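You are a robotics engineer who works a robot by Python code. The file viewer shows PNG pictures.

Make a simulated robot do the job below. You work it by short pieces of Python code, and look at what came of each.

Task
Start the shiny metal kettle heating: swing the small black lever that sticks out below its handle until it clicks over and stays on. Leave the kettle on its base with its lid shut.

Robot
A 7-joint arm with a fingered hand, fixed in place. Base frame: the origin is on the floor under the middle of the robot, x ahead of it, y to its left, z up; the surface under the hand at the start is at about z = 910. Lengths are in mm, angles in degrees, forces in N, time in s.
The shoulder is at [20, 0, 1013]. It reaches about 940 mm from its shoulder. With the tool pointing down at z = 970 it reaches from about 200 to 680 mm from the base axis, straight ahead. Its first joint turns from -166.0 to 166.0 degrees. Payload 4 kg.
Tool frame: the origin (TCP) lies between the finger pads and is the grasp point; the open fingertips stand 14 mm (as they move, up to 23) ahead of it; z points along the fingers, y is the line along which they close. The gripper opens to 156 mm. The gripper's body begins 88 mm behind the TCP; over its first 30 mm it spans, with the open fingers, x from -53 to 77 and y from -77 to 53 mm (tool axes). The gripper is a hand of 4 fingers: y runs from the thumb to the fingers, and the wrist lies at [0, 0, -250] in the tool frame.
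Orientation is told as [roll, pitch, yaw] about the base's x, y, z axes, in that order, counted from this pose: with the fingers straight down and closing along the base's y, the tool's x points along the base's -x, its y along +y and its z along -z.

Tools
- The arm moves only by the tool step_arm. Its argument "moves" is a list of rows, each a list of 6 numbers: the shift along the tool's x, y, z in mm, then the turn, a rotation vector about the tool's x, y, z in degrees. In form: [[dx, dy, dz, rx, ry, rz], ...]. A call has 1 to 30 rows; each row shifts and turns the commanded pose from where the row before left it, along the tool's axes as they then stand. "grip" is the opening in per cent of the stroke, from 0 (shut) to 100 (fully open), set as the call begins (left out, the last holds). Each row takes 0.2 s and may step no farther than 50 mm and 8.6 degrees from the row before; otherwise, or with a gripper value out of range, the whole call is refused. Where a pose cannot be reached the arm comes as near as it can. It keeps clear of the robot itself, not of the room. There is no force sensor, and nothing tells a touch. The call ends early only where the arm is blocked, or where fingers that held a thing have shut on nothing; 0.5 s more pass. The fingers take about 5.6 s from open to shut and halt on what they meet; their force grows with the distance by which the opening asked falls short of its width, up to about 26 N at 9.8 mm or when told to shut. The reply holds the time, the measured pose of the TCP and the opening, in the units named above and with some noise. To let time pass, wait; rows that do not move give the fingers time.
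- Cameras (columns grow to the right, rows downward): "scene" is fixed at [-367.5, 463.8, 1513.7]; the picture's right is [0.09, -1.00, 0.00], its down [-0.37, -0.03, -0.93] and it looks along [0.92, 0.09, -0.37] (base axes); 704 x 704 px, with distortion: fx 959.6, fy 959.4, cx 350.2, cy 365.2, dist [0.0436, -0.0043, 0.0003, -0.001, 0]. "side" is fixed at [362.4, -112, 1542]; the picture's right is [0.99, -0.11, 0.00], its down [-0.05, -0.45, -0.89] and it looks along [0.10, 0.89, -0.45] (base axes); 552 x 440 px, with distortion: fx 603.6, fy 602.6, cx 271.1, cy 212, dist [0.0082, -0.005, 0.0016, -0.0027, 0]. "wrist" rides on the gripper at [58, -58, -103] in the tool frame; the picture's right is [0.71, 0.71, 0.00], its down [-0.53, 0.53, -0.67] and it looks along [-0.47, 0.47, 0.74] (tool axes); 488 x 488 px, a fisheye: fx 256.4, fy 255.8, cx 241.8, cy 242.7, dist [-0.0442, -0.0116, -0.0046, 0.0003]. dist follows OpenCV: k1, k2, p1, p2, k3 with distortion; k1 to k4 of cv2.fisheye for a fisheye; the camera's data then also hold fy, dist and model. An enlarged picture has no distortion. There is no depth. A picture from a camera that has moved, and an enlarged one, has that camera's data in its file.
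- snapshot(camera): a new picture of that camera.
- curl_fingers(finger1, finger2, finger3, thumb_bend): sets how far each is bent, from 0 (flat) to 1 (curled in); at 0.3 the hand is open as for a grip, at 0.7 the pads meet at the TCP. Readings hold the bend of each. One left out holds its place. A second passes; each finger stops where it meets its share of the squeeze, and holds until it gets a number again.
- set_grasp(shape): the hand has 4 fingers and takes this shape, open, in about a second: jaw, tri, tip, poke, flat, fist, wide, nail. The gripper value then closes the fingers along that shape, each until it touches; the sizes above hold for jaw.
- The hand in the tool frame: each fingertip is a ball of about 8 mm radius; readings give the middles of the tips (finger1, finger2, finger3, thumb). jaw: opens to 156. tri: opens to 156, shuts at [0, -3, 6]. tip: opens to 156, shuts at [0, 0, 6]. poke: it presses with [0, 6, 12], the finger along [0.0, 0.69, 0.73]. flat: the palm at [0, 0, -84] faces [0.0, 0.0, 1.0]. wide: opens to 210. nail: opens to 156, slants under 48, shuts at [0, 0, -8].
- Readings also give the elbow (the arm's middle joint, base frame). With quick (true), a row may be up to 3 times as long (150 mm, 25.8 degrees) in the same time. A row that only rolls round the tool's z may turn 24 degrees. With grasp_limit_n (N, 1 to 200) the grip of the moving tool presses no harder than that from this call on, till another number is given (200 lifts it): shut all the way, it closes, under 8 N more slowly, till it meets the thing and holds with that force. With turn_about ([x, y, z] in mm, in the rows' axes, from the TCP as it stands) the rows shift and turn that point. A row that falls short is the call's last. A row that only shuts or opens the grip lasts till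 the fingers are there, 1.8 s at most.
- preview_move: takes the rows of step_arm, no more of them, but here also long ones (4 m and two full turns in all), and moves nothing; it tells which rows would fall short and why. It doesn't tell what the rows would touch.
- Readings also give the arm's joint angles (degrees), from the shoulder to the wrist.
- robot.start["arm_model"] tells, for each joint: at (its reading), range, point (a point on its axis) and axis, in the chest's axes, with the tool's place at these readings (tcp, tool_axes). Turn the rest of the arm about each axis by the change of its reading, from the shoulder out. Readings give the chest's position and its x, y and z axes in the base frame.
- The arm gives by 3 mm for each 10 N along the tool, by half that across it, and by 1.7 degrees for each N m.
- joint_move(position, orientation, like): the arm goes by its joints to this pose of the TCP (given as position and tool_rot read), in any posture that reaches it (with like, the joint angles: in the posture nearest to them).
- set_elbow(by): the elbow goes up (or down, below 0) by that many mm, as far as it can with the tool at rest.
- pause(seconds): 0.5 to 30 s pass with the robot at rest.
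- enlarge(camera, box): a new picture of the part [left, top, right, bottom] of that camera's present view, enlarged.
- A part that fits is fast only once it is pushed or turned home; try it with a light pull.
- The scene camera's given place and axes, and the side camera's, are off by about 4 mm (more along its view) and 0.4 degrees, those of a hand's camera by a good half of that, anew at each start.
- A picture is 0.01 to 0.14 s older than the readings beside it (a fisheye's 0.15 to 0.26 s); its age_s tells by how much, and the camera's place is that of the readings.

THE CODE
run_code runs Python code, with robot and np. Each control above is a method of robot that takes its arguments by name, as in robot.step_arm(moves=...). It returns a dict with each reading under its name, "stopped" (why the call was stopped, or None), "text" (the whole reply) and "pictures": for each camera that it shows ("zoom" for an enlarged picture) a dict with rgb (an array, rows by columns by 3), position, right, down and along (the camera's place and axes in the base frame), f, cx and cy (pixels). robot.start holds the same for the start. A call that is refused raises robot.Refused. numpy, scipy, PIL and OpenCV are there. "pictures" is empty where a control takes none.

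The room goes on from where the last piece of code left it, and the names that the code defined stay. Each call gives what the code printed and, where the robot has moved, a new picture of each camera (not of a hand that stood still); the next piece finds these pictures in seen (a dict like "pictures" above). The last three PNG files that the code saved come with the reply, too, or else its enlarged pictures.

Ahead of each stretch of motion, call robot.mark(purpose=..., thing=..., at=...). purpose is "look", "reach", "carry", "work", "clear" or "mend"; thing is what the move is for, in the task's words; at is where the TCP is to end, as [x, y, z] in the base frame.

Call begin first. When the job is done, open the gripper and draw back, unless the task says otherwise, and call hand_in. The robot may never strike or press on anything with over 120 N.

Request:
begin()

```text
The code runs in /workdir/runs/start0.
time: 0.0
position: [62.2, 424.3, 1172.1]
tool_rot: [0.0, 0.0, 0.0]
finger_gap: 156.0
shape: jaw
bend: [0.3, 0.3, 0.3, 0.3]
fingertips: [[86.1, 0.6, 5.5], [0.5, 86.3, 6.0], [-86.1, 0.0, 6.0], [-0.6, -86.1, 6.2]]
joint angles: [-22.2, 33.9, 99.5, 76.0, 144.9, -106.8, -157.9]
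elbow: [170.5, 101.7, 1287.6]
chest position: [0.2, 0.2, 1013.6]
chest axes: [[1.0, -0.0002, 0.0], [0.0002, 1.0, 0.0], [0.0, 0.0, 1.0]]
at 0 s; pictures: scene, wrist, side
```

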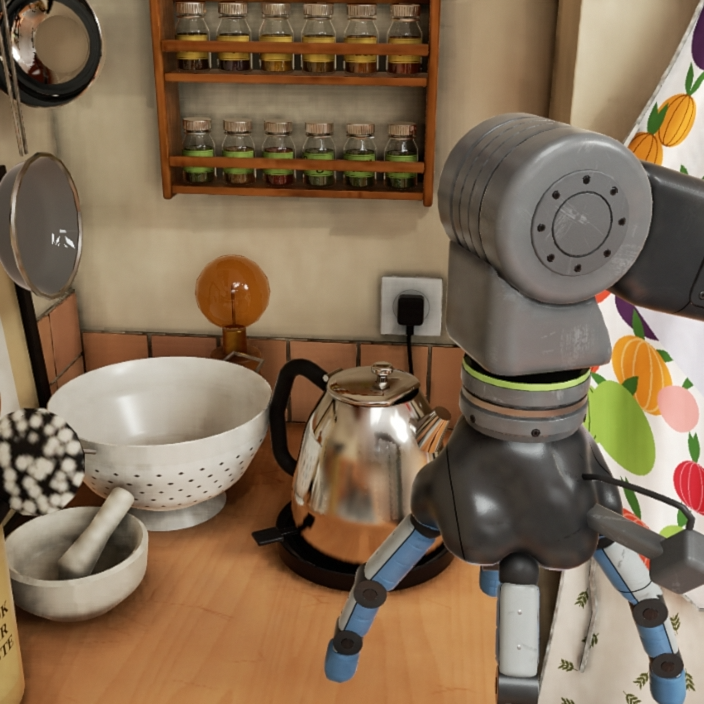

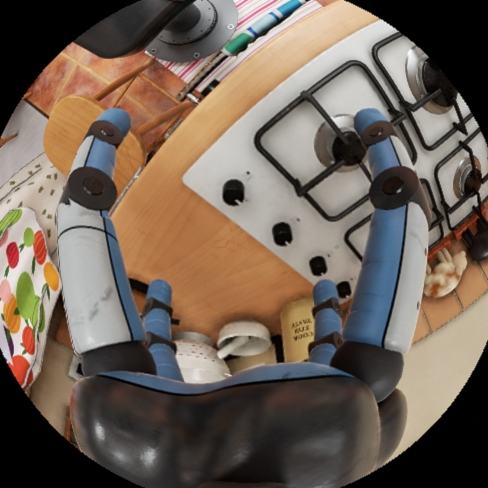

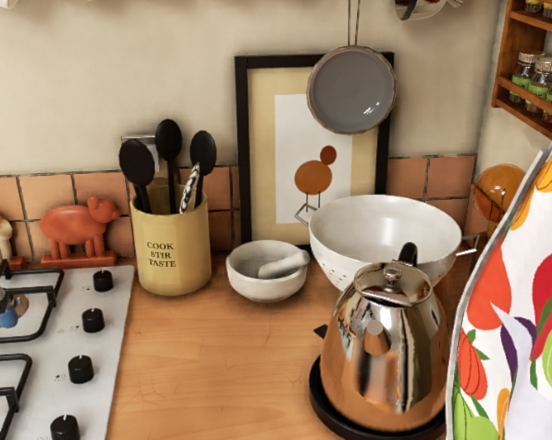

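```python
print(robot.start.keys())
print(robot.start['arm_model'])
from PIL import Image
a=robot.enlarge(camera='scene',box=[230,480,350,600]); Za=a['pictures']['zoom']
b=robot.enlarge(camera='side',box=[285,290,375,380]); Zb=b['pictures']['zoom']
c=robot.enlarge(camera='scene',box=[200,330,480,610]); Zc=c['pictures']['zoom']
for z in (Za,Zb,Zc): print({k:v for k,v in z.items() if k!='rgb'}, z['rgb'].shape)
```

```text
dict_keys(['stopped', 'text', 'time', 'position', 'tool_rot', 'finger_gap', 'shape', 'bend', 'fingertips', 'joint angles', 'elbow', 'chest position', 'chest axes', 'pictures', 'arm_model'])
{'at': [-22.18, 33.9, 99.48, 76.03, 144.92, -106.8, -157.91], 'range': [[-164.0, 164.0], [-84.0, 118.0], [-147.0, 147.0], [2.0, 147.0], [-164.0, 164.0], [-115.0, 55.0], [-172.0, 172.0]], 'point': [[20.0, 0.0, -164.7], [20.0, 0.0, 0.0], [70.5, 20.6, 81.1], [169.6, 100.7, 273.7], [150.9, 204.0, 336.7], [61.8, 423.7, 408.4], [61.8, 423.8, 338.4]], 'axis': [[0.0, 0.0, -1.0], [-0.3775, 0.926, 0.0], [0.5165, 0.2106, 0.83], [-0.6959, -0.4616, 0.5502], [-0.3595, 0.8871, 0.2895], [0.9268, 0.3756, -0.0001], [-0.0002, 0.0004, -1.0]], 'slides': [False, False, False, False, False, False, False], 'tcp': [61.8, 423.8, 158.1], 'tool_axes': [[-1.0, 0.0006, 0.0002], [0.0006, 1.0, 0.0004], [-0.0002, 0.0004, -1.0]]}
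{'position': array([-367.5,  463.8, 1513.7]), 'right': array([ 0.0931, -0.9957,  0.    ]), 'down': array([-0.3726, -0.0348, -0.9274]), 'along': array([ 0.9233,  0.0864, -0.3742]), 'f': 5639.8, 'cx': 704.9, 'cy': -673.3, 'age_s': 0.042} (704, 704, 3)
{'position': array([ 362.4, -112. , 1542. ]), 'right': array([ 0.9936, -0.1133,  0.    ]), 'down': array([-0.0514, -0.4505, -0.8913]), 'along': array([ 0.101 ,  0.8855, -0.4534]), 'f': 2970.8, 'cx': -14.2, 'cy': -384.3, 'age_s': 0.057} (443, 552, 3)
{'position': array([-367.5,  463.8, 1513.7]), 'right': array([ 0.0931, -0.9957,  0.    ]), 'down': array([-0.3726, -0.0348, -0.9274]), 'along': array([ 0.9233,  0.0864, -0.3742]), 'f': 2414.6, 'cx': 377.3, 'cy': 89.0, 'age_s': 0.042} (704, 704, 3)
at 0 s; pictures: 002_zoom.png, 003_zoom.png, 004_zoom.png
```

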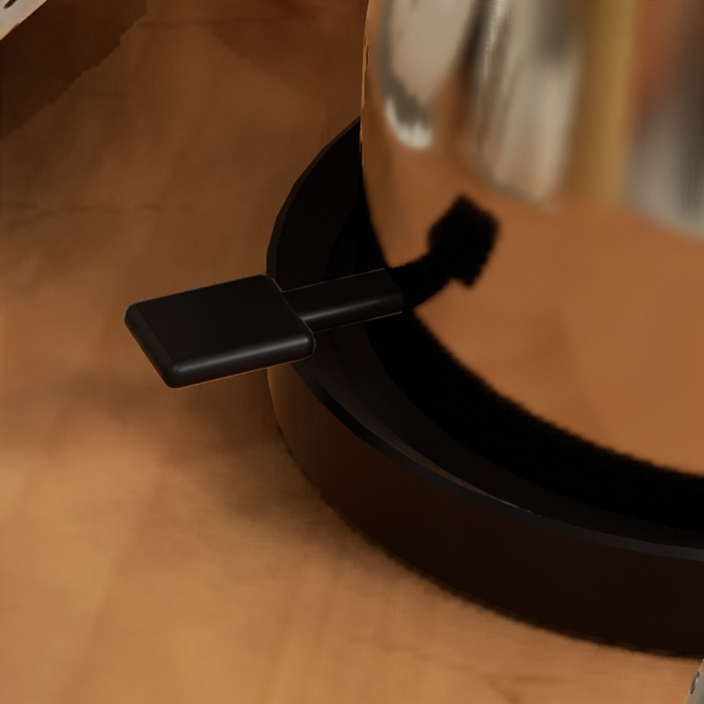

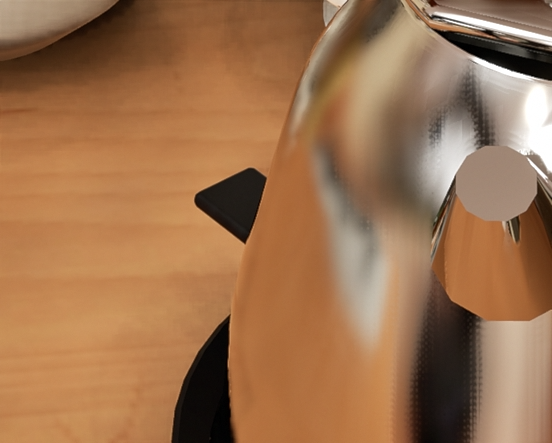

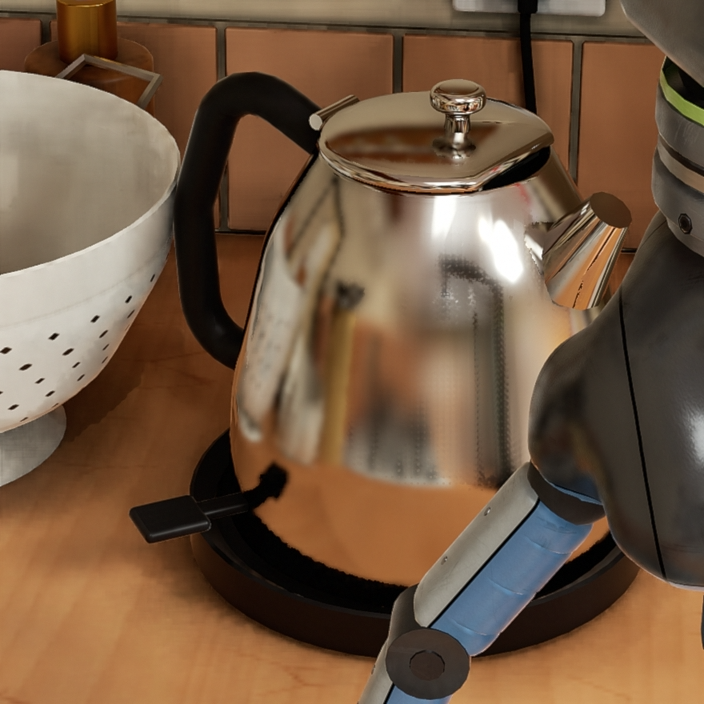

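```python
def ray(P,u,v):
    d=np.array(P['along'])+np.array(P['right'])*(u-P['cx'])/P['f']+np.array(P['down'])*(v-P['cy'])/P.get('fy',P['f'])
    return np.array(P['position'],float), d/np.linalg.norm(d)
def tri(*rs):
    A=np.zeros((3,3));b=np.zeros(3)
    for o,d in rs:
        M=np.eye(3)-np.outer(d,d);A+=M;b+=M@o
    p=np.linalg.solve(A,b)
    return p,[np.linalg.norm(np.cross(p-o,d)) for o,d in rs]
def onz(r,z):
    o,d=r;return o+d*(z-o[2])/d[2]
def proj(P,p):
    q=np.array(p,float)-P['position'];w=q@P['along']
    return np.array([P['cx']+P['f']*(q@P['right'])/w,P['cy']+P.get('fy',P['f'])*(q@P['down'])/w])
np.set_printoptions(precision=1,suppress=True)
print('D',tri(ray(Za,170,372),ray(Zb,196,196)))
print('A',tri(ray(Za,127,308),ray(Zb,251,167)))
for z in (940,950,960,970):
    print(z,[onz(ray(Za,*p),z) for p in [(127,308),(268,275),(314,337),(170,372),(386,268),(402,292)]])
S=robot.start['pictures']
print({k:v for k,v in S['scene'].items() if k!='rgb'})
print('knob',tri(ray(Zc,458,92),ray(S['side'],394,270)))
print('spout',tri(ray(Zc,610,210),ray(Zb,496,183)))
d=robot.enlarge(camera='side',box=[210,180,480,440]); Zd=d['pictures']['zoom']
e=robot.enlarge(camera='scene',box=[0,340,320,660]); Ze=e['pictures']['zoom']
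```

```text
D (array([517.5, 645.9, 940.9]), [np.float64(1.100164799243454), np.float64(1.100164799243315)])
A (array([537.8, 657.8, 941.5]), [np.float64(1.0144816592834451), np.float64(1.0144816592831556)])
940 [array([541.9, 659.2, 940. ]), array([556.1, 634.4, 940. ]), array([535.1, 622.2, 940. ]), array([520.7, 647. , 940. ]), array([560.7, 612.3, 940. ]), array([552.4, 608. , 940. ])]
950 [array([526. , 655.8, 950. ]), array([540. , 631.5, 950. ]), array([519.4, 619.4, 950. ]), array([505.2, 643.8, 950. ]), array([544.5, 609.7, 950. ]), array([536.4, 605.5, 950. ])]
960 [array([510.2, 652.3, 960. ]), array([523.9, 628.5, 960. ]), array([503.6, 616.7, 960. ]), array([489.7, 640.6, 960. ]), array([528.3, 607.1, 960. ]), array([520.3, 602.9, 960. ])]
970 [array([494.3, 648.9, 970. ]), array([507.8, 625.5, 970. ]), array([487.9, 613.9, 970. ]), array([474.2, 637.4, 970. ]), array([512.2, 604.5, 970. ]), array([504.3, 600.4, 970. ])]
{'position': array([-367.5,  463.8, 1513.7]), 'right': array([ 0.1, -1. ,  0. ]), 'down': array([-0.4, -0. , -0.9]), 'along': array([ 0.9,  0.1, -0.4]), 'f': 959.6, 'cx': 350.2, 'cy': 365.2, 'fy': 959.4, 'dist': array([ 0., -0.,  0., -0.,  0.]), 'model': 'radial', 'age_s': 0.042}
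knob (array([ 592.2,  519.2, 1125.5]), [np.float64(0.8703762587226175), np.float64(0.8703762587222574)])
spout (array([ 551.9,  452.5, 1090.5]), [np.float64(0.1488844444810481), np.float64(0.148884444481454)])
at 0 s; pictures: 005_zoom.png, 006_zoom.png
```

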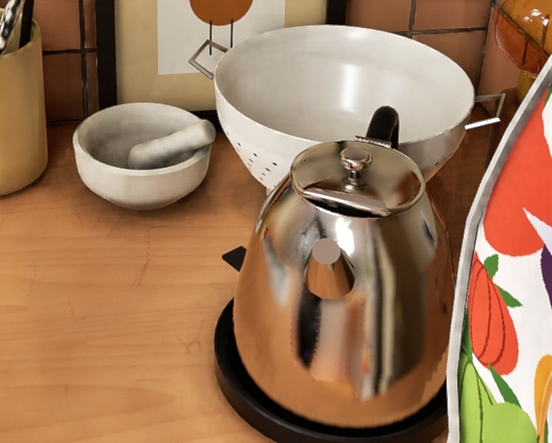

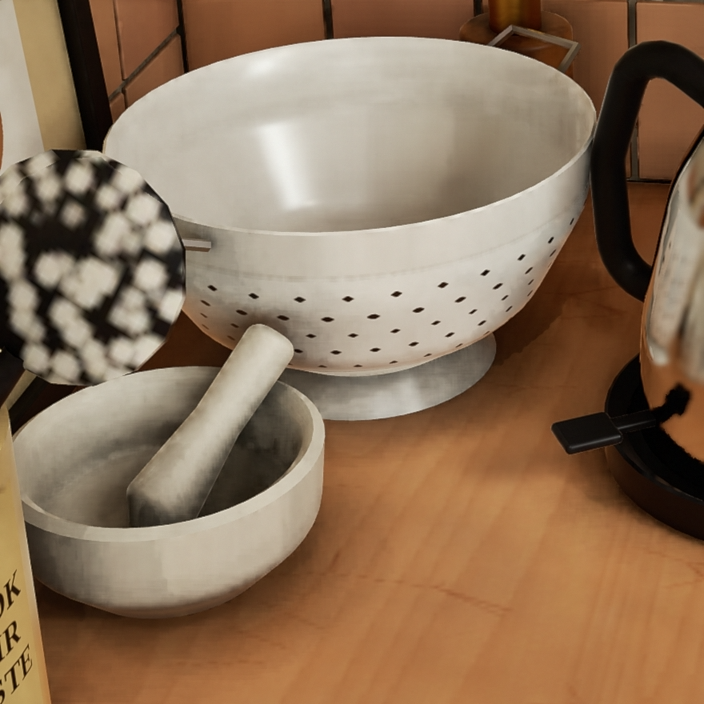

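```python
f=robot.enlarge(camera='scene',box=[245,505,315,575]); Zf=f['pictures']['zoom']
g=robot.enlarge(camera='side',box=[295,315,451,440]); Zg=g['pictures']['zoom']
h=robot.enlarge(camera='scene',box=[245,420,465,640]); Zh=h['pictures']['zoom']
def gam(P,name,g=0.45):
    im=(255*(P['rgb']/255.)**g).astype(np.uint8);Image.fromarray(im).save(name)
gam(Zf,'f.png');gam(Zg,'g.png');gam(Zh,'h.png')
```

```text
at 0 s; pictures: f.png, g.png, h.png
```

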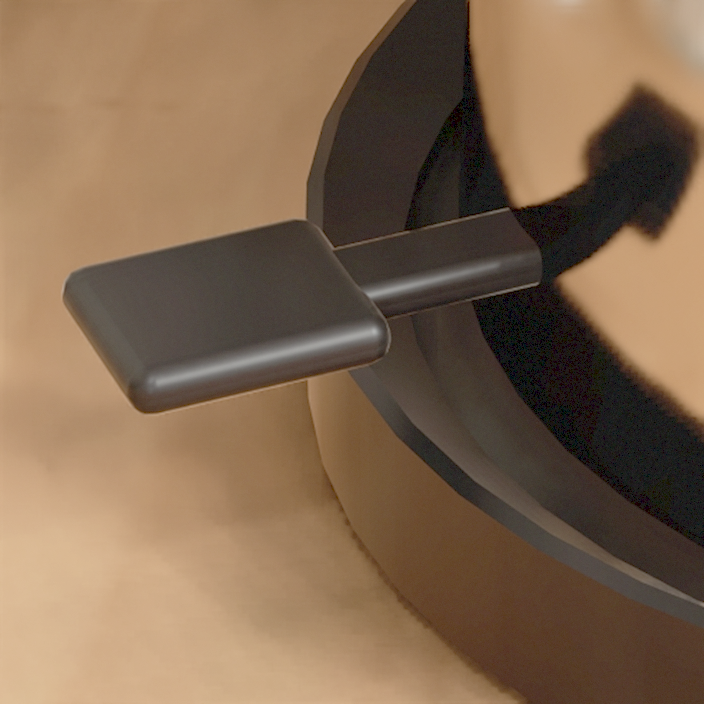

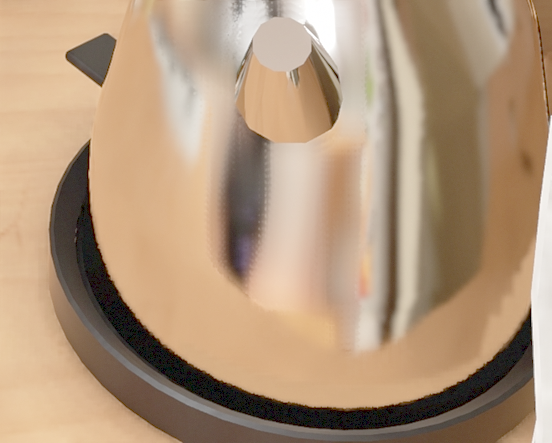

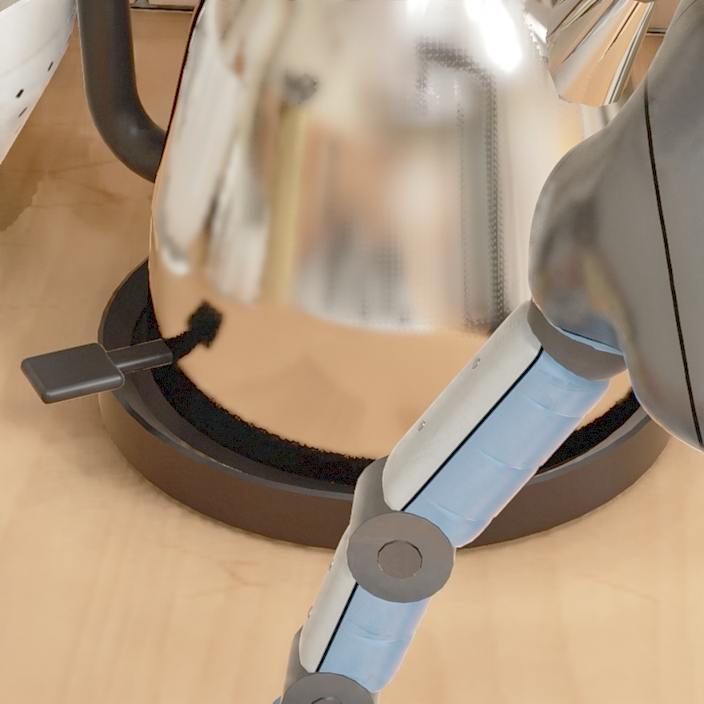

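```python
from scipy.optimize import least_squares
def fitc(obs,x0):
    def r(x):
        return [np.linalg.norm(onz(ray(P,u,v),x[2])[:2]-x[:2])-x[3] for P,u,v in obs]
    s=least_squares(r,x0);return s.x,np.array(s.fun)
top=[(Zh,*p) for p in [(98,330),(104,308),(125,280),(120,402),(150,436),(200,464),(270,487),(340,499),(560,475),(610,452),(645,424)]]+[(Zg,*p) for p in [(50,220),(56,190),(72,160),(52,262),(70,312),(110,360),(170,403),(240,430),(320,441),(440,428),(500,402)]]
print('rim',fitc(top,[597,530,930,105]))
bot=[(Zh,*p) for p in [(108,435),(145,482),(200,513),(270,538),(330,547),(480,545),(560,526),(620,496),(660,458)]]+[(Zg,*p) for p in [(60,325),(80,365),(120,408),(160,435)]]
print('foot',fitc(bot,[597,530,910,105]))
col=[(Ze,*p) for p in [(105,145),(140,100),(220,60),(340,38),(450,40),(550,68),(596,115),(560,170),(470,208),(350,229),(250,230)]]+[(Zd,*p) for p in [(215,78),(240,45),(300,26),(380,30),(440,52),(474,95),(455,127),(260,124),(225,100)]]
print('colander',fitc(col,[620,780,1030,130]))
mor=[(Ze,*p) for p in [(15,440),(170,367),(290,383),(324,430),(300,480),(230,522),(130,540),(50,532)]]+[(Zd,*p) for p in [(73,138),(90,114),(135,102),(185,111),(208,148),(180,167),(135,173),(90,160)]]
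print('mortar',fitc(mor,[450,820,970,70]))
print('pestle end',tri(ray(Ze,272,342),ray(Zd,207,131)))
print('handle top',tri(ray(Zc,245,80),ray(Zd,386,109)))
print('colander handle',tri(ray(Ze,205,244),ray(Zd,214,78)))
for nm,pa,pb in [('D',(145,388),(196,200)),('A',(70,280),(251,169))]:
    print(nm,tri(ray(Zf,*pa),ray(Zb,*pb)))
```

```text
rim (array([597.3, 534.4, 923.8, 105.9]), array([ 0.7,  1.2,  0.5, -0.6,  0.7, -0. , -0.7, -0.8, -0.5, -0.2, -0.9,
       -1.1, -1.1, -1.4, -0.4,  1.3,  1.8,  2.5,  1.7, -0.3, -1.4, -1.2]))
foot (array([598.7, 534.3, 904.9, 108.2]), array([-0.3,  0.9, -0. ,  0.2, -0.9, -0.6,  0.2, -0. , -1. , -1.1,  0.5,
        1.2,  0.9]))
colander (array([ 665.2,  785.9, 1045.6,  129.9]), array([ 3.1,  3.4,  6.6,  4.7,  1.1, -2.6, -0.2, -0.9, -3.3, -2.9,  0.3,
        2.4, -5.4, -5.3, -4.7, -4.7, -2.2,  2.2,  4. ,  4.2]))
mortar (array([462.3, 826.8, 965.8,  73.8]), array([ 2. ,  4.9,  1.5, -1.6, -1.5, -0.4, -0.6,  1.9,  1. , -0.4, -2.6,
       -5.1, -0.2,  0.1,  0.8,  0. ]))
pestle end (array([526.5, 794.4, 987.2]), [np.float64(1.7090350327826707), np.float64(1.7090350327830461)])
handle top (array([ 648.6,  619.7, 1104. ]), [np.float64(0.07470337098856179), np.float64(0.0747033709888448)])
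colander handle (array([ 538.5,  827.7, 1032.7]), [np.float64(2.871972854706), np.float64(2.871972854706061)])
D (array([517.5, 645.2, 940.3]), [np.float64(1.4989523563980303), np.float64(1.4989523563977434)])
A (array([537.8, 657.5, 941. ]), [np.float64(1.0714039164614126), np.float64(1.071403916461668)])
at 0 s; pictures: none, as the robot has not moved
```

```python
robot.mark(purpose='reach',thing='small black lever of the kettle',at=[533,643,960])
r=robot.set_grasp(shape='poke');print(r['text'])
```

```text
time: 1.6
position: [62.2, 424.3, 1172.2]
tool_rot: [0.0, 0.0, 0.0]
finger_gap: 0.0
shape: poke
bend: [0.78, 0.76, 0.77, 0.93]
fingertips: [[19.9, -0.2, -31.3], [0.2, 22.3, -28.8], [-21.2, -0.4, -30.5], [-0.4, 3.5, 5.0]]
joint angles: [-22.2, 33.9, 99.5, 76.0, 144.9, -106.8, -157.9]
elbow: [170.5, 101.7, 1287.6]
chest position: [0.2, 0.2, 1013.6]
chest axes: [[1.0, 0.0, 0.0], [0.0, 1.0, 0.0], [0.0, 0.0, 1.0]]
at 2 s; pictures: scene, wrist, side
```

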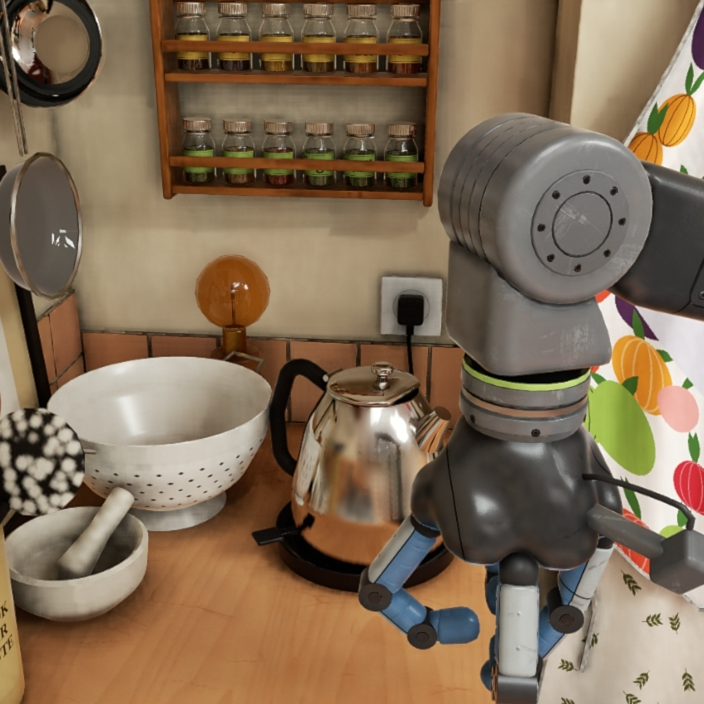

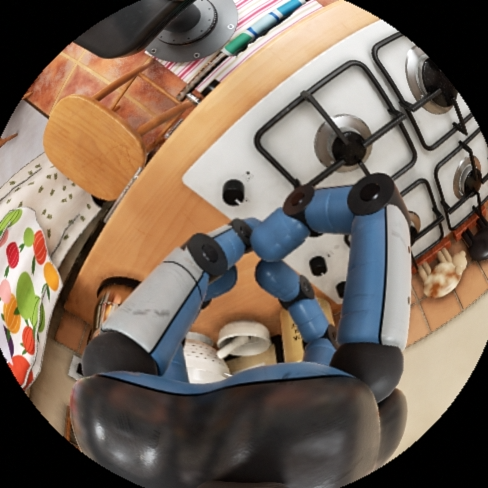

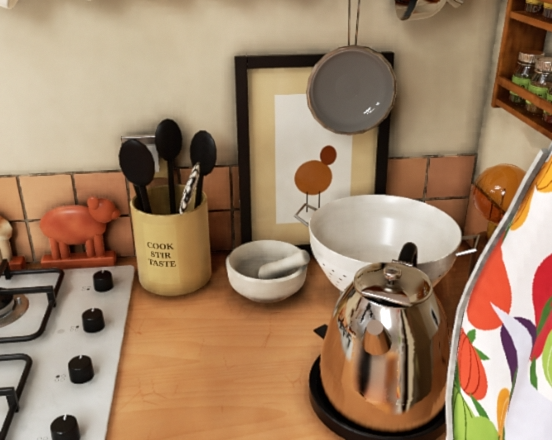

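```python
from scipy.spatial.transform import Rotation as Rot
R0=np.diag([-1.,1,-1]);p0=np.array(r['position'])
def onx(rr,x):
    o,d=rr;return o+d*(x-o[0])/d[0]
for nm,p in [('base',(422,525)),('kn',(375,596)),('dj',(423,636)),('tip',(465,622)),('thb',(598,540)),('thk',(567,619)),('bodyL',(412,490)),('neck',(462,400)),('neckR',(590,400)),('w',(440,190)),('w2',(448,320))]:
    print(nm,R0.T@(onx(ray(seen['scene'],*p),62.2)-p0))
print('holder rim',tri(ray(Ze,80,265),ray(S['side'],195,172)))
print('holder foot',onz(ray(S['side'],175,296),907),onz(ray(S['side'],211,275),907),onz(ray(S['side'],138,277),907))
print('hob',onz(ray(S['side'],134,266),912),onz(ray(S['side'],110,438),912))
AM=robot.start['arm_model'];ch=np.array([0,0,1013.6])
def fk(q):
    T=np.eye(4);pts=[]
    for i in range(7):
        a=np.array(AM['axis'][i]);a=a/np.linalg.norm(a);pt=np.array(AM['point'][i])
        pts.append(T[:3,:3]@pt+T[:3,3]+ch)
        Ri=Rot.from_rotvec(a*np.radians(q[i]-AM['at'][i])).as_matrix()
        Ti=np.eye(4);Ti[:3,:3]=Ri;Ti[:3,3]=pt-Ri@pt;T=T@Ti
    return T[:3,:3]@np.array(AM['tcp'])+T[:3,3]+ch,T[:3,:3]@np.array(AM['tool_axes']).T,pts
for e in (2,10,20,30,40,50):
    q=list(AM['at']);q[3]=e;print(e,np.linalg.norm(fk(q)[2][5]-[20,0,1013.6]))
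z=robot.enlarge(camera='scene',box=[340,340,704,704])
```

```text
base [  0.   42.5 -79.8]
kn [  0.   66.4 -34.5]
dj [  0.   40.  -10.3]
tip [ -0.   17.9 -21.1]
thb [  0.  -47.  -76.1]
thk [ -0.  -35.6 -26.7]
bodyL [  -0.    48.2 -100.1]
neck [   0.    25.1 -151.1]
neckR [   0.   -35.9 -153.7]
w [   0.    39.3 -253.5]
w2 [   0.    33.4 -192.1]
holder rim (array([ 338.2,  801.9, 1142.1]), [np.float64(11.933480803393138), np.float64(11.933480803393024)])
holder foot [291.7 812.2 907. ] [358.6 875.1 907. ] [219.5 883.9 907. ]
hob [209.7 916.8 912. ] [215.7 485.3 912. ]
2 691.1227800629554
10 693.8083604146917
20 692.426609164051
30 685.7914004929916
40 673.9537133556066
50 657.0045459272123
at 2 s; pictures: 012_zoom.png
```

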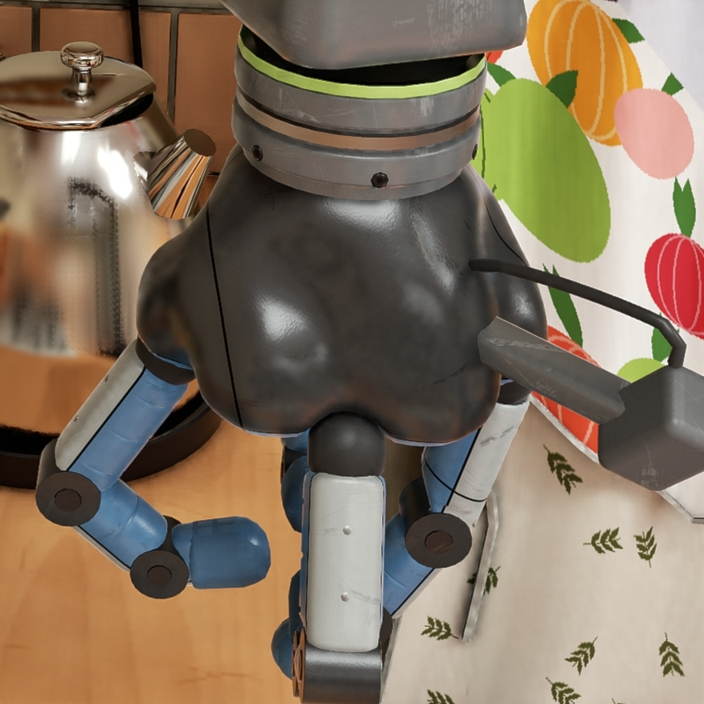

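```python
K=np.array([598.,534.])
def prof(P,u,v):
    o,d=ray(P,u,v);t=((K-o[:2])@d[:2])/(d[:2]@d[:2]);p=o+t*d;return round(p[2]),round(np.linalg.norm(p[:2]-K))
print([prof(Zc,*p) for p in [(245,500),(233,465),(230,425),(236,370),(250,300),(268,238),(300,185),(318,155)]])
print([prof(Zd,*p) for p in [(240,355),(233,320),(237,280),(250,238),(270,198),(290,175)]])
def seg(a,b,r,n=5): return [np.r_[np.array(a)+(np.array(b)-np.array(a))*t,r] for t in np.linspace(0,1,n)]
H=[]
for dx,dy in [(1,0),(0,1),(-1,0)]:
    ps=[(43,-100),(44,-88),(70,-42),(44,-19),(21,-29)]
    ps=[(a*dx,a*dy,b) for a,b in ps]
    for a,b in zip(ps,ps[1:]):H+=seg(a,b,12)
H+=seg((0,-42,-88),(0,-33,-36),11)+seg((0,-33,-36),(0,-13,-12),10)
H+=[np.r_[0,0,-105,50]]+seg((0,0,-135),(0,0,-180),36)+seg((0,0,-200),(0,0,-250),52)+[np.r_[62,-62,-108,24]]
H=np.array(H)
kz=[900,925,941,960,985,1020,1060,1100,1130,1140];kr=[80,80,84,93,96,92,78,58,20,0]
KP=np.array([(np.interp(z,kz,kr),z) for z in np.arange(925,1140,3.)]+[(r_,925) for r_ in range(80,109,3)]+[(108,z) for z in range(905,926,3)])
CP=np.array([(np.interp(z,[905,930,950,990,1020,1048],[65,55,85,118,130,135]),z) for z in np.arange(905,1049,3.)])
MP=np.array([(np.interp(z,[905,935,968],[45,74,77]),z) for z in np.arange(905,969,3.)])
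def rev(P,c,pr):
    rr=np.linalg.norm(P[:,:2]-c,axis=1)
    d=np.sqrt((rr[:,None]-pr[None,:,0])**2+(P[:,2,None]-pr[None,:,1])**2).min(1)
    o=np.argsort(pr[:,1]);ins=(rr<np.interp(P[:,2],pr[o,1],pr[o,0],right=0))
    return np.where(ins,-d,d)
def clr(p,R,H=H):
    P=H[:,:3]@R.T+p;r_=H[:,3]
    return dict(k=(rev(P,K,KP)-r_).min(),c=(rev(P,np.array([665,786]),CP)-r_).min(),m=(rev(P,np.array([462,827]),MP)-r_).min(),pe=(np.linalg.norm(P-[526,794,987],axis=1)-16-r_).min(),sp=(np.linalg.norm(P-[555,458,1075],axis=1)-30-r_).min(),t=(P[:,2]-r_-908).min())
def ori(head,tilt,roll):
    return (Rot.from_euler('z',head,degrees=True)*Rot.from_euler('y',-tilt,degrees=True)).as_matrix()@R0@Rot.from_euler('z',roll,degrees=True).as_matrix()
tipc=np.array([-0.4,3.5,5.0])
out=np.array([-0.5,0.866,0]);E=np.array([527.5,651.5,942.])
PP=E-out*10
res=[]
for head in range(-20,50,5):
  for tilt in range(30,85,5):
    for roll in range(-180,180,15):
        R=ori(head,tilt,roll);m=1e9
        for zt in (950,927):
            p=np.r_[PP[:2],zt]-R@tipc;c_=clr(p,R);m=min(m,min(c_.values()))
        w=np.linalg.norm(p-250*R[:,2]-[20,0,1013.6])
        if w<690: res.append((round(m,1),head,tilt,roll,round(w),{k:round(v) for k,v in c_.items()}))
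res.sort(key=lambda x:-x[0])
for x in res[:20]:print(x)
```

```text
[(921, 81), (940, 86), (961, 87), (989, 84), (1024, 77), (1054, 68), (1079, 54), (1093, 46)]
[(904, 83), (944, 90), (987, 89), (1030, 80), (1069, 66), (1092, 51)]
(np.float64(-3.2), 25, 40, 15, 685, {'k': 0, 'c': 46, 'm': 47, 'pe': 79, 'sp': 106, 't': -3})
(np.float64(-4.8), 10, 55, -45, 681, {'k': -2, 'c': 42, 'm': 66, 'pe': 80, 'sp': 96, 't': -5})
(np.float64(-4.9), 20, 45, -30, 680, {'k': -4, 'c': 34, 'm': 63, 'pe': 91, 'sp': 82, 't': -2})
(np.float64(-5.2), 5, 60, 90, 689, {'k': -1, 'c': 59, 'm': 32, 'pe': 74, 'sp': 137, 't': -5})
(np.float64(-5.6), 15, 50, 105, 679, {'k': -6, 'c': 60, 'm': 38, 'pe': 72, 'sp': 131, 't': 7})
(np.float64(-5.9), 10, 60, 90, 673, {'k': -1, 'c': 60, 'm': 36, 'pe': 81, 'sp': 134, 't': -5})
(np.float64(-5.9), 10, 60, 120, 675, {'k': -6, 'c': 58, 'm': 29, 'pe': 70, 'sp': 128, 't': -3})
(np.float64(-6.1), 15, 50, -45, 679, {'k': -6, 'c': 41, 'm': 67, 'pe': 80, 'sp': 79, 't': 0})
(np.float64(-6.5), 10, 55, 120, 683, {'k': -6, 'c': 53, 'm': 27, 'pe': 68, 'sp': 128, 't': 0})
(np.float64(-6.5), 15, 55, -45, 667, {'k': -7, 'c': 46, 'm': 66, 'pe': 82, 'sp': 86, 't': -5})
(np.float64(-7.1), 30, 40, 15, 679, {'k': -4, 'c': 44, 'm': 50, 'pe': 85, 'sp': 97, 't': -3})
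(np.float64(-7.2), 15, 45, -15, 690, {'k': 0, 'c': 34, 'm': 47, 'pe': 93, 'sp': 113, 't': -7})
(np.float64(-7.2), 20, 45, -15, 679, {'k': -3, 'c': 35, 'm': 52, 'pe': 100, 'sp': 104, 't': -7})
(np.float64(-7.2), 25, 45, -30, 671, {'k': -6, 'c': 36, 'm': 70, 'pe': 91, 'sp': 73, 't': -2})
(np.float64(-7.4), 5, 65, 120, 685, {'k': -2, 'c': 57, 'm': 19, 'pe': 68, 'sp': 131, 't': -7})
(np.float64(-7.4), 10, 65, 120, 668, {'k': -6, 'c': 62, 'm': 31, 'pe': 73, 'sp': 129, 't': -7})
(np.float64(-7.6), 10, 55, 90, 681, {'k': -3, 'c': 54, 'm': 36, 'pe': 78, 'sp': 131, 't': 2})
(np.float64(-8.0), 15, 55, 105, 668, {'k': -8, 'c': 65, 'm': 39, 'pe': 75, 'sp': 136, 't': 3})
(np.float64(-8.2), 10, 55, 105, 682, {'k': -8, 'c': 65, 'm': 36, 'pe': 69, 'sp': 141, 't': 3})
(np.float64(-8.2), 15, 50, -30, 678, {'k': 1, 'c': 37, 'm': 58, 'pe': 93, 'sp': 98, 't': -8})
at 2 s; pictures: none, as the robot has not moved
```

```python
kz=[900,925,941,960,985,1025,1055,1092,1130,1140];kr=[82,84,89,91,89,81,71,52,20,0]
KP=np.array([(np.interp(z,kz,kr),z) for z in np.arange(925,1140,4.)]+[(r_,925) for r_ in range(80,109,4)]+[(108,z) for z in range(905,926,4)])
dirs={'f1':(1,0),'f2':(0,1),'f3':(-1,0),'th':(0,-1)}
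def hand(ptr):
    H=[]
    for n,(dx,dy) in dirs.items():
        if n==ptr: ps=[(43,-100),(44,-88),(68,-41),(78,-16)]
        elif n=='th': ps=[(43,-100),(42,-88),(33,-36),(13,-12),(-3.5,5)]
        else: ps=[(43,-100),(44,-88),(70,-42),(44,-19),(21,-29)]
        ps=[(a*dx,a*dy,b) for a,b in ps]
        for a,b in zip(ps,ps[1:]):H+=seg(a,b,12,4)
    H+=[np.r_[0,0,-105,50]]+seg((0,0,-135),(0,0,-180),36,3)+seg((0,0,-200),(0,0,-250),52,3)+[np.r_[62,-62,-108,24]]
    return np.array(H),np.array([86*dirs[ptr][0],86*dirs[ptr][1],6.])
for ptr in ('th','f1','f2'):
    Hh,tc=hand(ptr);res=[]
    for head in range(0,70,10):
      for tilt in range(30,95,10):
        for roll in range(-180,180,15):
            R=ori(head,tilt,roll);m=1e9
            p=np.r_[PP[:2],927]-R@tc
            w=np.linalg.norm(p-250*R[:,2]-[20,0,1013.6])
            if w>680: continue
            for zt in (950,927):
                p=np.r_[PP[:2],zt]-R@tc;c_=clr(p,R,Hh);m=min(m,min(c_.values()))
            fd=R@(tc-np.r_[44*np.array(dirs[ptr]),-88]);fd/=np.linalg.norm(fd)
            res.append((round(float(m),1),head,tilt,roll,round(w),{k:round(v) for k,v in c_.items()},(fd*100).round()))
    res.sort(key=lambda x:-x[0]);print(ptr)
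    for x in res[:10]:print(x)
```

```text
th
(17.4, 30, 70, 60, 652, {'k': 17, 'c': 25, 'm': 24, 'pe': 64, 'sp': 127, 't': 21}, array([ 74.,  19., -64.]))
(17.3, 40, 60, 45, 661, {'k': 17, 'c': 27, 'm': 29, 'pe': 52, 'sp': 140, 't': 23}, array([ 68.,  19., -71.]))
(17.1, 50, 50, 30, 670, {'k': 17, 'c': 26, 'm': 18, 'pe': 62, 'sp': 129, 't': 24}, array([ 64.,  21., -74.]))
(16.7, 40, 60, 60, 663, {'k': 17, 'c': 18, 'm': 33, 'pe': 66, 'sp': 122, 't': 24}, array([ 60.,  24., -76.]))
(15.7, 40, 60, 30, 655, {'k': 17, 'c': 36, 'm': 19, 'pe': 54, 'sp': 155, 't': 16}, array([ 75.,  17., -63.]))
(15.5, 60, 50, 45, 671, {'k': 16, 'c': 19, 'm': 41, 'pe': 64, 'sp': 96, 't': 25}, array([ 51.,  30., -81.]))
(15.1, 60, 50, 30, 656, {'k': 15, 'c': 35, 'm': 29, 'pe': 73, 'sp': 106, 't': 24}, array([ 59.,  32., -74.]))
(15.0, 50, 60, 30, 634, {'k': 15, 'c': 45, 'm': 27, 'pe': 74, 'sp': 131, 't': 16}, array([ 71.,  30., -63.]))
(15.0, 50, 60, 45, 643, {'k': 15, 'c': 32, 'm': 41, 'pe': 66, 'sp': 116, 't': 23}, array([ 64.,  31., -71.]))
(14.8, 40, 70, 60, 630, {'k': 15, 'c': 37, 'm': 39, 'pe': 77, 'sp': 124, 't': 21}, array([ 70.,  32., -64.]))
f1
(18.2, 30, 70, -45, 657, {'k': 18, 'c': 37, 'm': 22, 'pe': 55, 'sp': 100, 't': 20}, array([ 80.,  13., -58.]))
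(17.6, 20, 80, -15, 648, {'k': 18, 'c': 32, 'm': 35, 'pe': 70, 'sp': 114, 't': 18}, array([ 82.,  18., -55.]))
(17.4, 30, 70, -30, 652, {'k': 17, 'c': 25, 'm': 24, 'pe': 64, 'sp': 90, 't': 21}, array([ 74.,  19., -64.]))
(17.1, 10, 80, 0, 665, {'k': 17, 'c': 39, 'm': 58, 'pe': 73, 'sp': 121, 't': 19}, array([ 82.,  14., -56.]))
(16.4, 30, 80, -45, 636, {'k': 17, 'c': 45, 'm': 25, 'pe': 65, 'sp': 108, 't': 16}, array([ 88.,  17., -44.]))
(16.0, 30, 80, -30, 629, {'k': 16, 'c': 38, 'm': 27, 'pe': 73, 'sp': 100, 't': 18}, array([ 83.,  24., -51.]))
(15.8, 20, 70, -15, 670, {'k': 19, 'c': 18, 'm': 37, 'pe': 61, 'sp': 102, 't': 22}, array([ 72.,  15., -68.]))
(15.7, 40, 60, -60, 655, {'k': 17, 'c': 54, 'm': 19, 'pe': 54, 'sp': 100, 't': 16}, array([ 75.,  17., -63.]))
(15.0, 10, 90, 0, 653, {'k': 18, 'c': 52, 'm': 53, 'pe': 80, 'sp': 126, 't': 15}, array([ 90.,  16., -41.]))
(14.9, 20, 90, 0, 618, {'k': 15, 'c': 53, 'm': 61, 'pe': 94, 'sp': 117, 't': 15}, array([ 86.,  31., -41.]))
f2
(18.2, 30, 70, -135, 657, {'k': 18, 'c': 37, 'm': 22, 'pe': 62, 'sp': 154, 't': 20}, array([ 80.,  13., -58.]))
(17.4, 30, 70, -120, 652, {'k': 17, 'c': 29, 'm': 24, 'pe': 64, 'sp': 127, 't': 21}, array([ 74.,  19., -64.]))
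(17.3, 40, 60, -135, 661, {'k': 17, 'c': 27, 'm': 29, 'pe': 60, 'sp': 140, 't': 23}, array([ 68.,  19., -71.]))
(17.1, 50, 50, -150, 670, {'k': 17, 'c': 26, 'm': 28, 'pe': 67, 'sp': 129, 't': 24}, array([ 64.,  21., -74.]))
(16.7, 40, 60, -120, 663, {'k': 17, 'c': 25, 'm': 33, 'pe': 68, 'sp': 122, 't': 24}, array([ 60.,  24., -76.]))
(16.4, 30, 80, -135, 636, {'k': 17, 'c': 45, 'm': 25, 'pe': 69, 'sp': 149, 't': 16}, array([ 88.,  17., -44.]))
(16.0, 30, 80, -120, 629, {'k': 16, 'c': 39, 'm': 27, 'pe': 73, 'sp': 121, 't': 18}, array([ 83.,  24., -51.]))
(15.7, 40, 60, -150, 655, {'k': 17, 'c': 36, 'm': 27, 'pe': 62, 'sp': 155, 't': 16}, array([ 75.,  17., -63.]))
(15.5, 40, 70, -135, 630, {'k': 15, 'c': 42, 'm': 34, 'pe': 68, 'sp': 144, 't': 20}, array([ 77.,  27., -58.]))
(15.5, 60, 50, -135, 671, {'k': 16, 'c': 19, 'm': 40, 'pe': 67, 'sp': 96, 't': 25}, array([ 51.,  30., -81.]))
at 2 s; pictures: none, as the robot has not moved
```

```python
def getR(r): return Rot.from_euler('xyz',r['tool_rot'],degrees=True).as_matrix()@R0
def rows_from(p,R,poses):
    rows=[]
    for pn,Rn in poses:
        rows.append([float(x) for x in np.r_[R.T@(pn-p),Rot.from_matrix(R.T@Rn).as_rotvec(degrees=True)]]);p,R=pn,Rn
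    return rows
Hh,tc=hand('th')
Rg=ori(42,61,45)
PP=E-out*12
tip_pre=PP+[-18,-8,45]
pg=tip_pre-Rg@tc
pa=np.array(r['position']);Ra=getR(r)
rv=Rot.from_matrix(Ra.T@Rg).as_rotvec();print(np.degrees(np.linalg.norm(rv)),pg)
ctrl=pg+np.array([-110,-55,110])
N=18;poses=[]
for i in range(1,N+1):
    t=i/N;s=0.5*t+0.5*(3*t*t-2*t**3)
    p=(1-s)**2*pa+2*s*(1-s)*ctrl+s*s*pg
    u=min(1,t/0.85);u=0.5*u+0.5*(3*u*u-2*u**3)
    R=Ra@Rot.from_rotvec(rv*u).as_matrix();poses.append((p,R))
    print(p,p+R@tc,round(np.linalg.norm(p-250*R[:,2]-[20,0,1013.6])),{k:round(v) for k,v in clr(p,R,Hh).items()})
rows=rows_from(pa,Ra,poses)
print(np.linalg.norm(np.array(rows)[:,:3],axis=1).max(),np.linalg.norm(np.array(rows)[:,3:],axis=1).max())
extra=rows_from(pg,Rg,[(PP+[0,0,10]-Rg@tc,Rg),(PP+[0,0,-18]-Rg@tc,Rg)])
print(robot.preview_move(moves=rows+extra))
def ik(p,R,q0):
    def f(q):
        pp,RR,_=fk(q);return np.r_[pp-p,300*Rot.from_matrix(RR@R.T).as_rotvec(),0.02*(q-q0)]
    lo,hi=np.array(AM['range']).T
    s=least_squares(f,q0,bounds=(lo,hi));return s.x
q=np.array(r['joint angles'])
for p,R in poses:
    q=ik(p,R,q);print(q,fk(q)[2][3])
```

```text
61.06663038471299 [ 492.8  694.5 1043.1]
[  82.7  438.  1170.9] [  82.7  352.2 1162.4] 595 {'k': 406, 'c': 503, 'm': 475, 'pe': 538, 'sp': 386, 't': 265}
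[ 107.7  454.7 1168.9] [ 107.9  369.3 1157.4] 601 {'k': 383, 'c': 477, 'm': 452, 'pe': 513, 'sp': 364, 't': 260}
[ 136.3  473.8 1166.3] [ 137.   388.9 1151. ] 606 {'k': 356, 'c': 448, 'm': 424, 'pe': 486, 'sp': 339, 't': 254}
[ 167.5  494.4 1162.8] [ 168.8  410.4 1143.4] 611 {'k': 328, 'c': 417, 'm': 393, 'pe': 456, 'sp': 313, 't': 246}
[ 200.3  516.  1158.3] [ 202.5  433.1 1134.6] 615 {'k': 300, 'c': 384, 'm': 362, 'pe': 422, 'sp': 288, 't': 237}
[ 233.7  537.8 1152.9] [ 237.1  456.4 1124.6] 618 {'k': 271, 'c': 350, 'm': 330, 'pe': 388, 'sp': 263, 't': 227}
[ 267.   559.3 1146.4] [ 272.   479.7 1113.6] 620 {'k': 243, 'c': 314, 'm': 300, 'pe': 354, 'sp': 241, 't': 216}
[ 299.3  580.  1138.9] [ 306.3  502.5 1101.8] 621 {'k': 216, 'c': 279, 'm': 271, 'pe': 322, 'sp': 221, 't': 203}
[ 330.2  599.5 1130.4] [ 339.3  524.2 1089.3] 622 {'k': 191, 'c': 246, 'm': 245, 'pe': 290, 'sp': 196, 't': 190}
[ 359.   617.4 1121. ] [ 370.4  544.6 1076.2] 622 {'k': 161, 'c': 215, 'm': 221, 'pe': 259, 'sp': 172, 't': 176}
[ 385.4  633.6 1110.9] [ 399.3  563.3 1062.9] 622 {'k': 131, 'c': 186, 'm': 191, 'pe': 231, 'sp': 155, 't': 162}
[ 409.1  647.9 1100.3] [ 425.4  580.  1049.6] 623 {'k': 106, 'c': 159, 'm': 164, 'pe': 206, 'sp': 143, 't': 148}
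[ 430.1  660.2 1089.5] [ 448.6  594.6 1036.6] 624 {'k': 84, 'c': 135, 'm': 139, 'pe': 183, 'sp': 138, 't': 134}
[ 448.1  670.5 1078.7] [ 468.7  607.  1024.1] 626 {'k': 68, 'c': 114, 'm': 118, 'pe': 161, 'sp': 137, 't': 121}
[ 463.3  679.  1068.3] [ 485.5  617.1 1012.5] 629 {'k': 56, 'c': 95, 'm': 100, 'pe': 140, 'sp': 138, 't': 108}
[ 475.7  685.7 1058.6] [ 498.4  624.3 1002.5] 636 {'k': 47, 'c': 78, 'm': 86, 'pe': 124, 'sp': 140, 't': 98}
[ 485.5  690.8 1050.1] [508.2 629.4 994. ] 643 {'k': 41, 'c': 64, 'm': 75, 'pe': 112, 'sp': 141, 't': 90}
[ 492.8  694.5 1043.1] [515.5 633.1 987. ] 648 {'k': 37, 'c': 54, 'm': 67, 'pe': 102, 'sp': 139, 't': 83}
40.28002030600109 4.983690348776434
{'stopped': None, 'text': 'every row is in reach\nfingertips at the last pose, as now bent (base frame): [[476.0, 690.0, 982.0], [488.0, 702.0, 1007.0], [506.0, 678.0, 1007.0], [513.0, 707.0, 979.0]]', 'every row is in reach': '', 'fingertips at the last pose, as now bent (base frame)': [[476.0, 690.0, 982.0], [488.0, 702.0, 1007.0], [506.0, 678.0, 1007.0], [513.0, 707.0, 979.0]], 'pictures': {}}
[ -23.1   34.5   97.5   74.3  141.7 -106.2 -160.4] [ 171.4  104.9 1284.7]
[ -24.    35.2   95.4   72.6  138.  -104.8 -163.2] [ 173.8  109.1 1281.7]
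[ -24.9   36.1   93.    70.8  133.8 -102.8 -166.1] [ 176.9  113.8 1277.9]
[ -25.7   37.1   90.5   69.1  129.4  -99.9 -168.9] [ 180.7  118.7 1273.4]
[ -26.4   38.4   88.1   67.7  124.9  -96.3 -171.4] [ 185.2  123.8 1268.2]
[ -26.8   42.7   90.    66.6  116.1  -94.3 -172. ] [ 200.2  133.  1252.9]
[ -27.3   49.3   95.    65.9  103.9  -93.7 -172. ] [ 220.4  145.1 1228.6]
[ -27.8   56.8  101.3   66.    90.2  -93.7 -172. ] [ 240.5  157.6 1198. ]
[ -26.7   55.5   95.4   66.3   90.   -85.4 -172. ] [ 241.3  152.9 1201. ]
[ -26.7   54.3   89.    65.7   89.9  -77.3 -172. ] [ 240.   152.1 1203.1]
[ -26.9   56.1   86.7   65.    85.6  -72.  -171.3] [ 245.3  156.  1193.4]
[ -27.    57.8   84.4   64.8   81.1  -66.9 -169.5] [ 250.4  159.2 1183.9]
[ -27.3   59.6   82.2   64.3   76.7  -62.3 -167.3] [ 254.8  162.9 1174.2]
[ -27.8   61.3   80.1   63.5   72.5  -58.4 -164.9] [ 258.3  166.9 1164.6]
[ -28.3   62.9   78.3   62.5   68.9  -55.2 -162.8] [ 260.9  171.3 1155.3]
[ -29.5   64.6   77.3   59.7   67.8  -53.4 -163.4] [ 261.1  178.3 1146. ]
[ -30.7   66.1   76.7   56.8   67.6  -52.2 -164.8] [ 260.4  185.1 1137.7]
[ -31.7   67.3   76.3   54.6   67.4  -51.3 -165.8] [ 259.6  190.2 1131.3]
at 2 s; pictures: scene, wrist, side
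```

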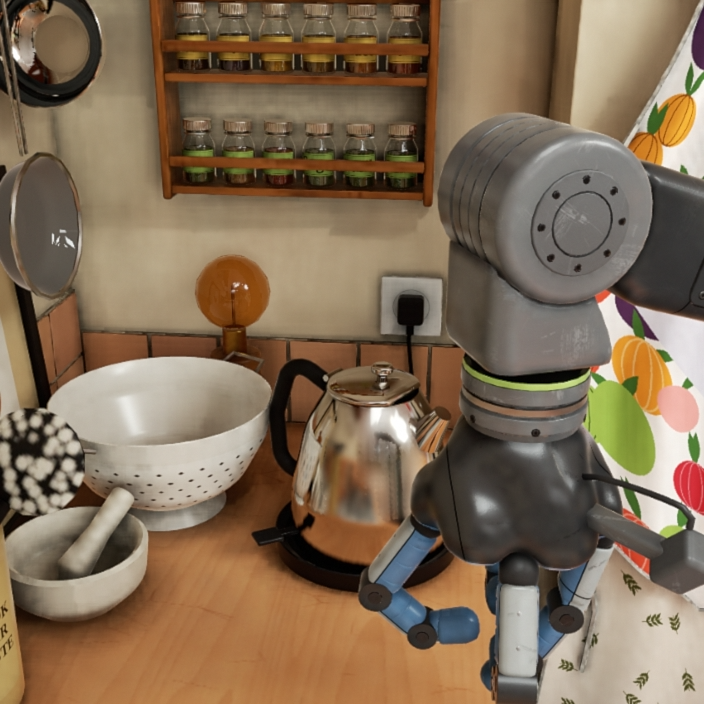

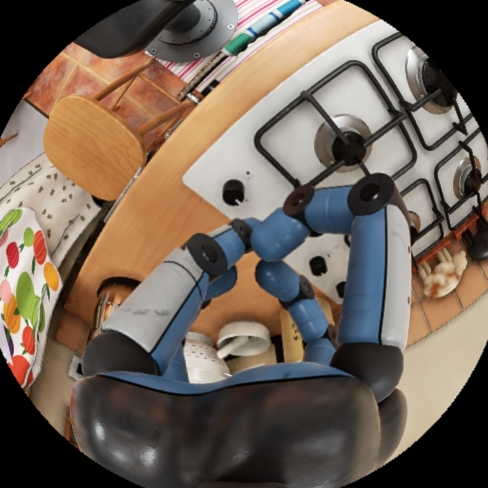

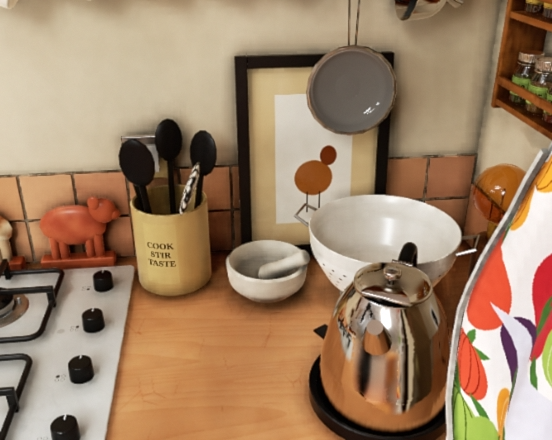

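```python
sp,e_=tri(ray(S['scene'],33,461),ray(S['side'],203,151));print(sp,e_)
Rg=ori(42,61,50)
pg=tip_pre-Rg@tc
rv=Rot.from_matrix(Ra.T@Rg).as_rotvec()
ctrl=pg+np.array([-110,-75,100])
N=16;poses=[]
q=np.array(r['joint angles'])
for i in range(1,N+1):
    t=i/N;s=0.5*t+0.5*(3*t*t-2*t**3)
    p=(1-s)**2*pa+2*s*(1-s)*ctrl+s*s*pg
    u=min(1,t/0.85);u=0.5*u+0.5*(3*u*u-2*u**3)
    R=Ra@Rot.from_rotvec(rv*u).as_matrix()@Rot.from_euler('z',5*np.sin(np.pi*u),degrees=True).as_matrix();poses.append((p,R))
    P=Hh[:,:3]@R.T+p
    q=ik(p,R,q)
    print(p,round((np.linalg.norm(P-sp,axis=1)-Hh[:,3]).min()-45),{k:round(v) for k,v in clr(p,R,Hh).items()},q)
rows=rows_from(pa,Ra,poses)
print(np.linalg.norm(np.array(rows)[:,:3],axis=1).max(),np.linalg.norm(np.array(rows)[:,3:],axis=1).max())
print(clr(PP+[0,0,-16]-Rg@tc,Rg,Hh))
extra=rows_from(pg,Rg,[(PP+[0,0,10]-Rg@tc,Rg),(PP+[0,0,-18]-Rg@tc,Rg)])
print(robot.preview_move(moves=rows+extra)['text'])
```

```text
[ 347.   813.7 1155.4] [np.float64(29.94415721339828), np.float64(29.944157213397865)]
[  86.   438.4 1170.3] 350 {'k': 403, 'c': 501, 'm': 472, 'pe': 536, 'sp': 383, 't': 264} [ -22.5   34.4   97.6   74.6  141.7 -105.7 -159.9]
[ 115.5  455.8 1167.5] 320 {'k': 376, 'c': 472, 'm': 445, 'pe': 509, 'sp': 356, 't': 257} [ -22.6   34.9   95.5   73.3  137.8 -103.7 -162. ]
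[ 149.2  475.9 1163.8] 287 {'k': 345, 'c': 440, 'm': 413, 'pe': 479, 'sp': 327, 't': 249} [ -22.7   35.7   93.    72.   133.4 -100.7 -164. ]
[ 185.8  497.7 1159.1] 252 {'k': 312, 'c': 405, 'm': 378, 'pe': 443, 'sp': 296, 't': 239} [ -22.9   36.7   90.5   70.8  128.8  -96.7 -165.6]
[ 223.7  520.5 1153.2] 218 {'k': 278, 'c': 367, 'm': 344, 'pe': 403, 'sp': 266, 't': 227} [ -23.1   38.    87.8   70.   124.1  -91.8 -166.7]
[ 261.9  543.5 1146.1] 185 {'k': 244, 'c': 327, 'm': 310, 'pe': 364, 'sp': 236, 't': 213} [ -23.3   39.5   85.2   69.4  119.2  -86.2 -167.3]
[ 299.   566.  1137.9] 157 {'k': 212, 'c': 287, 'm': 278, 'pe': 327, 'sp': 210, 't': 199} [ -23.6   41.2   82.5   69.1  114.2  -80.2 -167.3]
[ 334.3  587.6 1128.7] 132 {'k': 181, 'c': 249, 'm': 249, 'pe': 291, 'sp': 188, 't': 184} [ -24.    43.1   79.7   68.8  109.1  -73.9 -166.7]
[ 367.   607.8 1118.5] 112 {'k': 154, 'c': 214, 'm': 222, 'pe': 258, 'sp': 169, 't': 168} [ -24.7   45.1   76.7   68.5  103.7  -67.6 -165.5]
[ 396.5  626.1 1107.7] 98 {'k': 125, 'c': 181, 'm': 188, 'pe': 228, 'sp': 149, 't': 153} [ -25.6   47.2   73.7   68.    98.2  -61.8 -163.7]
[ 422.4  642.5 1096.4] 90 {'k': 96, 'c': 151, 'm': 159, 'pe': 200, 'sp': 137, 't': 138} [ -26.8   49.4   70.6   67.1   92.6  -56.5 -161.4]
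[ 444.7  656.7 1085. ] 86 {'k': 73, 'c': 125, 'm': 133, 'pe': 175, 'sp': 133, 't': 124} [ -28.1   51.6   67.6   65.8   87.3  -52.1 -158.8]
[ 463.3  668.8 1074. ] 86 {'k': 57, 'c': 102, 'm': 111, 'pe': 149, 'sp': 134, 't': 110} [ -29.6   53.8   65.    64.1   82.4  -48.5 -156.2]
[ 478.3  678.6 1063.8] 88 {'k': 47, 'c': 83, 'm': 94, 'pe': 129, 'sp': 136, 't': 99} [ -31.2   56.2   63.4   61.1   79.9  -46.5 -155.9]
[ 489.9  686.4 1054.8] 92 {'k': 40, 'c': 66, 'm': 81, 'pe': 113, 'sp': 136, 't': 90} [ -32.8   58.7   62.8   57.    79.9  -45.6 -158.1]
[ 498.3  692.  1047.5] 97 {'k': 36, 'c': 54, 'm': 71, 'pe': 101, 'sp': 134, 't': 83} [ -34.1   60.6   62.4   53.9   79.9  -45.  -159.7]
45.06590477199587 5.653201283158893
{'k': np.float64(14.353727792823204), 'c': np.float64(28.18229286671687), 'm': np.float64(33.64583347881134), 'pe': np.float64(59.38172082139039), 'sp': np.float64(128.09421874745388), 't': np.float64(22.02579217739128)}
every row is in reach
fingertips at the last pose, as now bent (base frame): [[481.0, 688.0, 988.0], [494.0, 699.0, 1012.0], [512.0, 674.0, 1010.0], [519.0, 704.0, 983.0]]
at 2 s; pictures: scene, wrist, side
```

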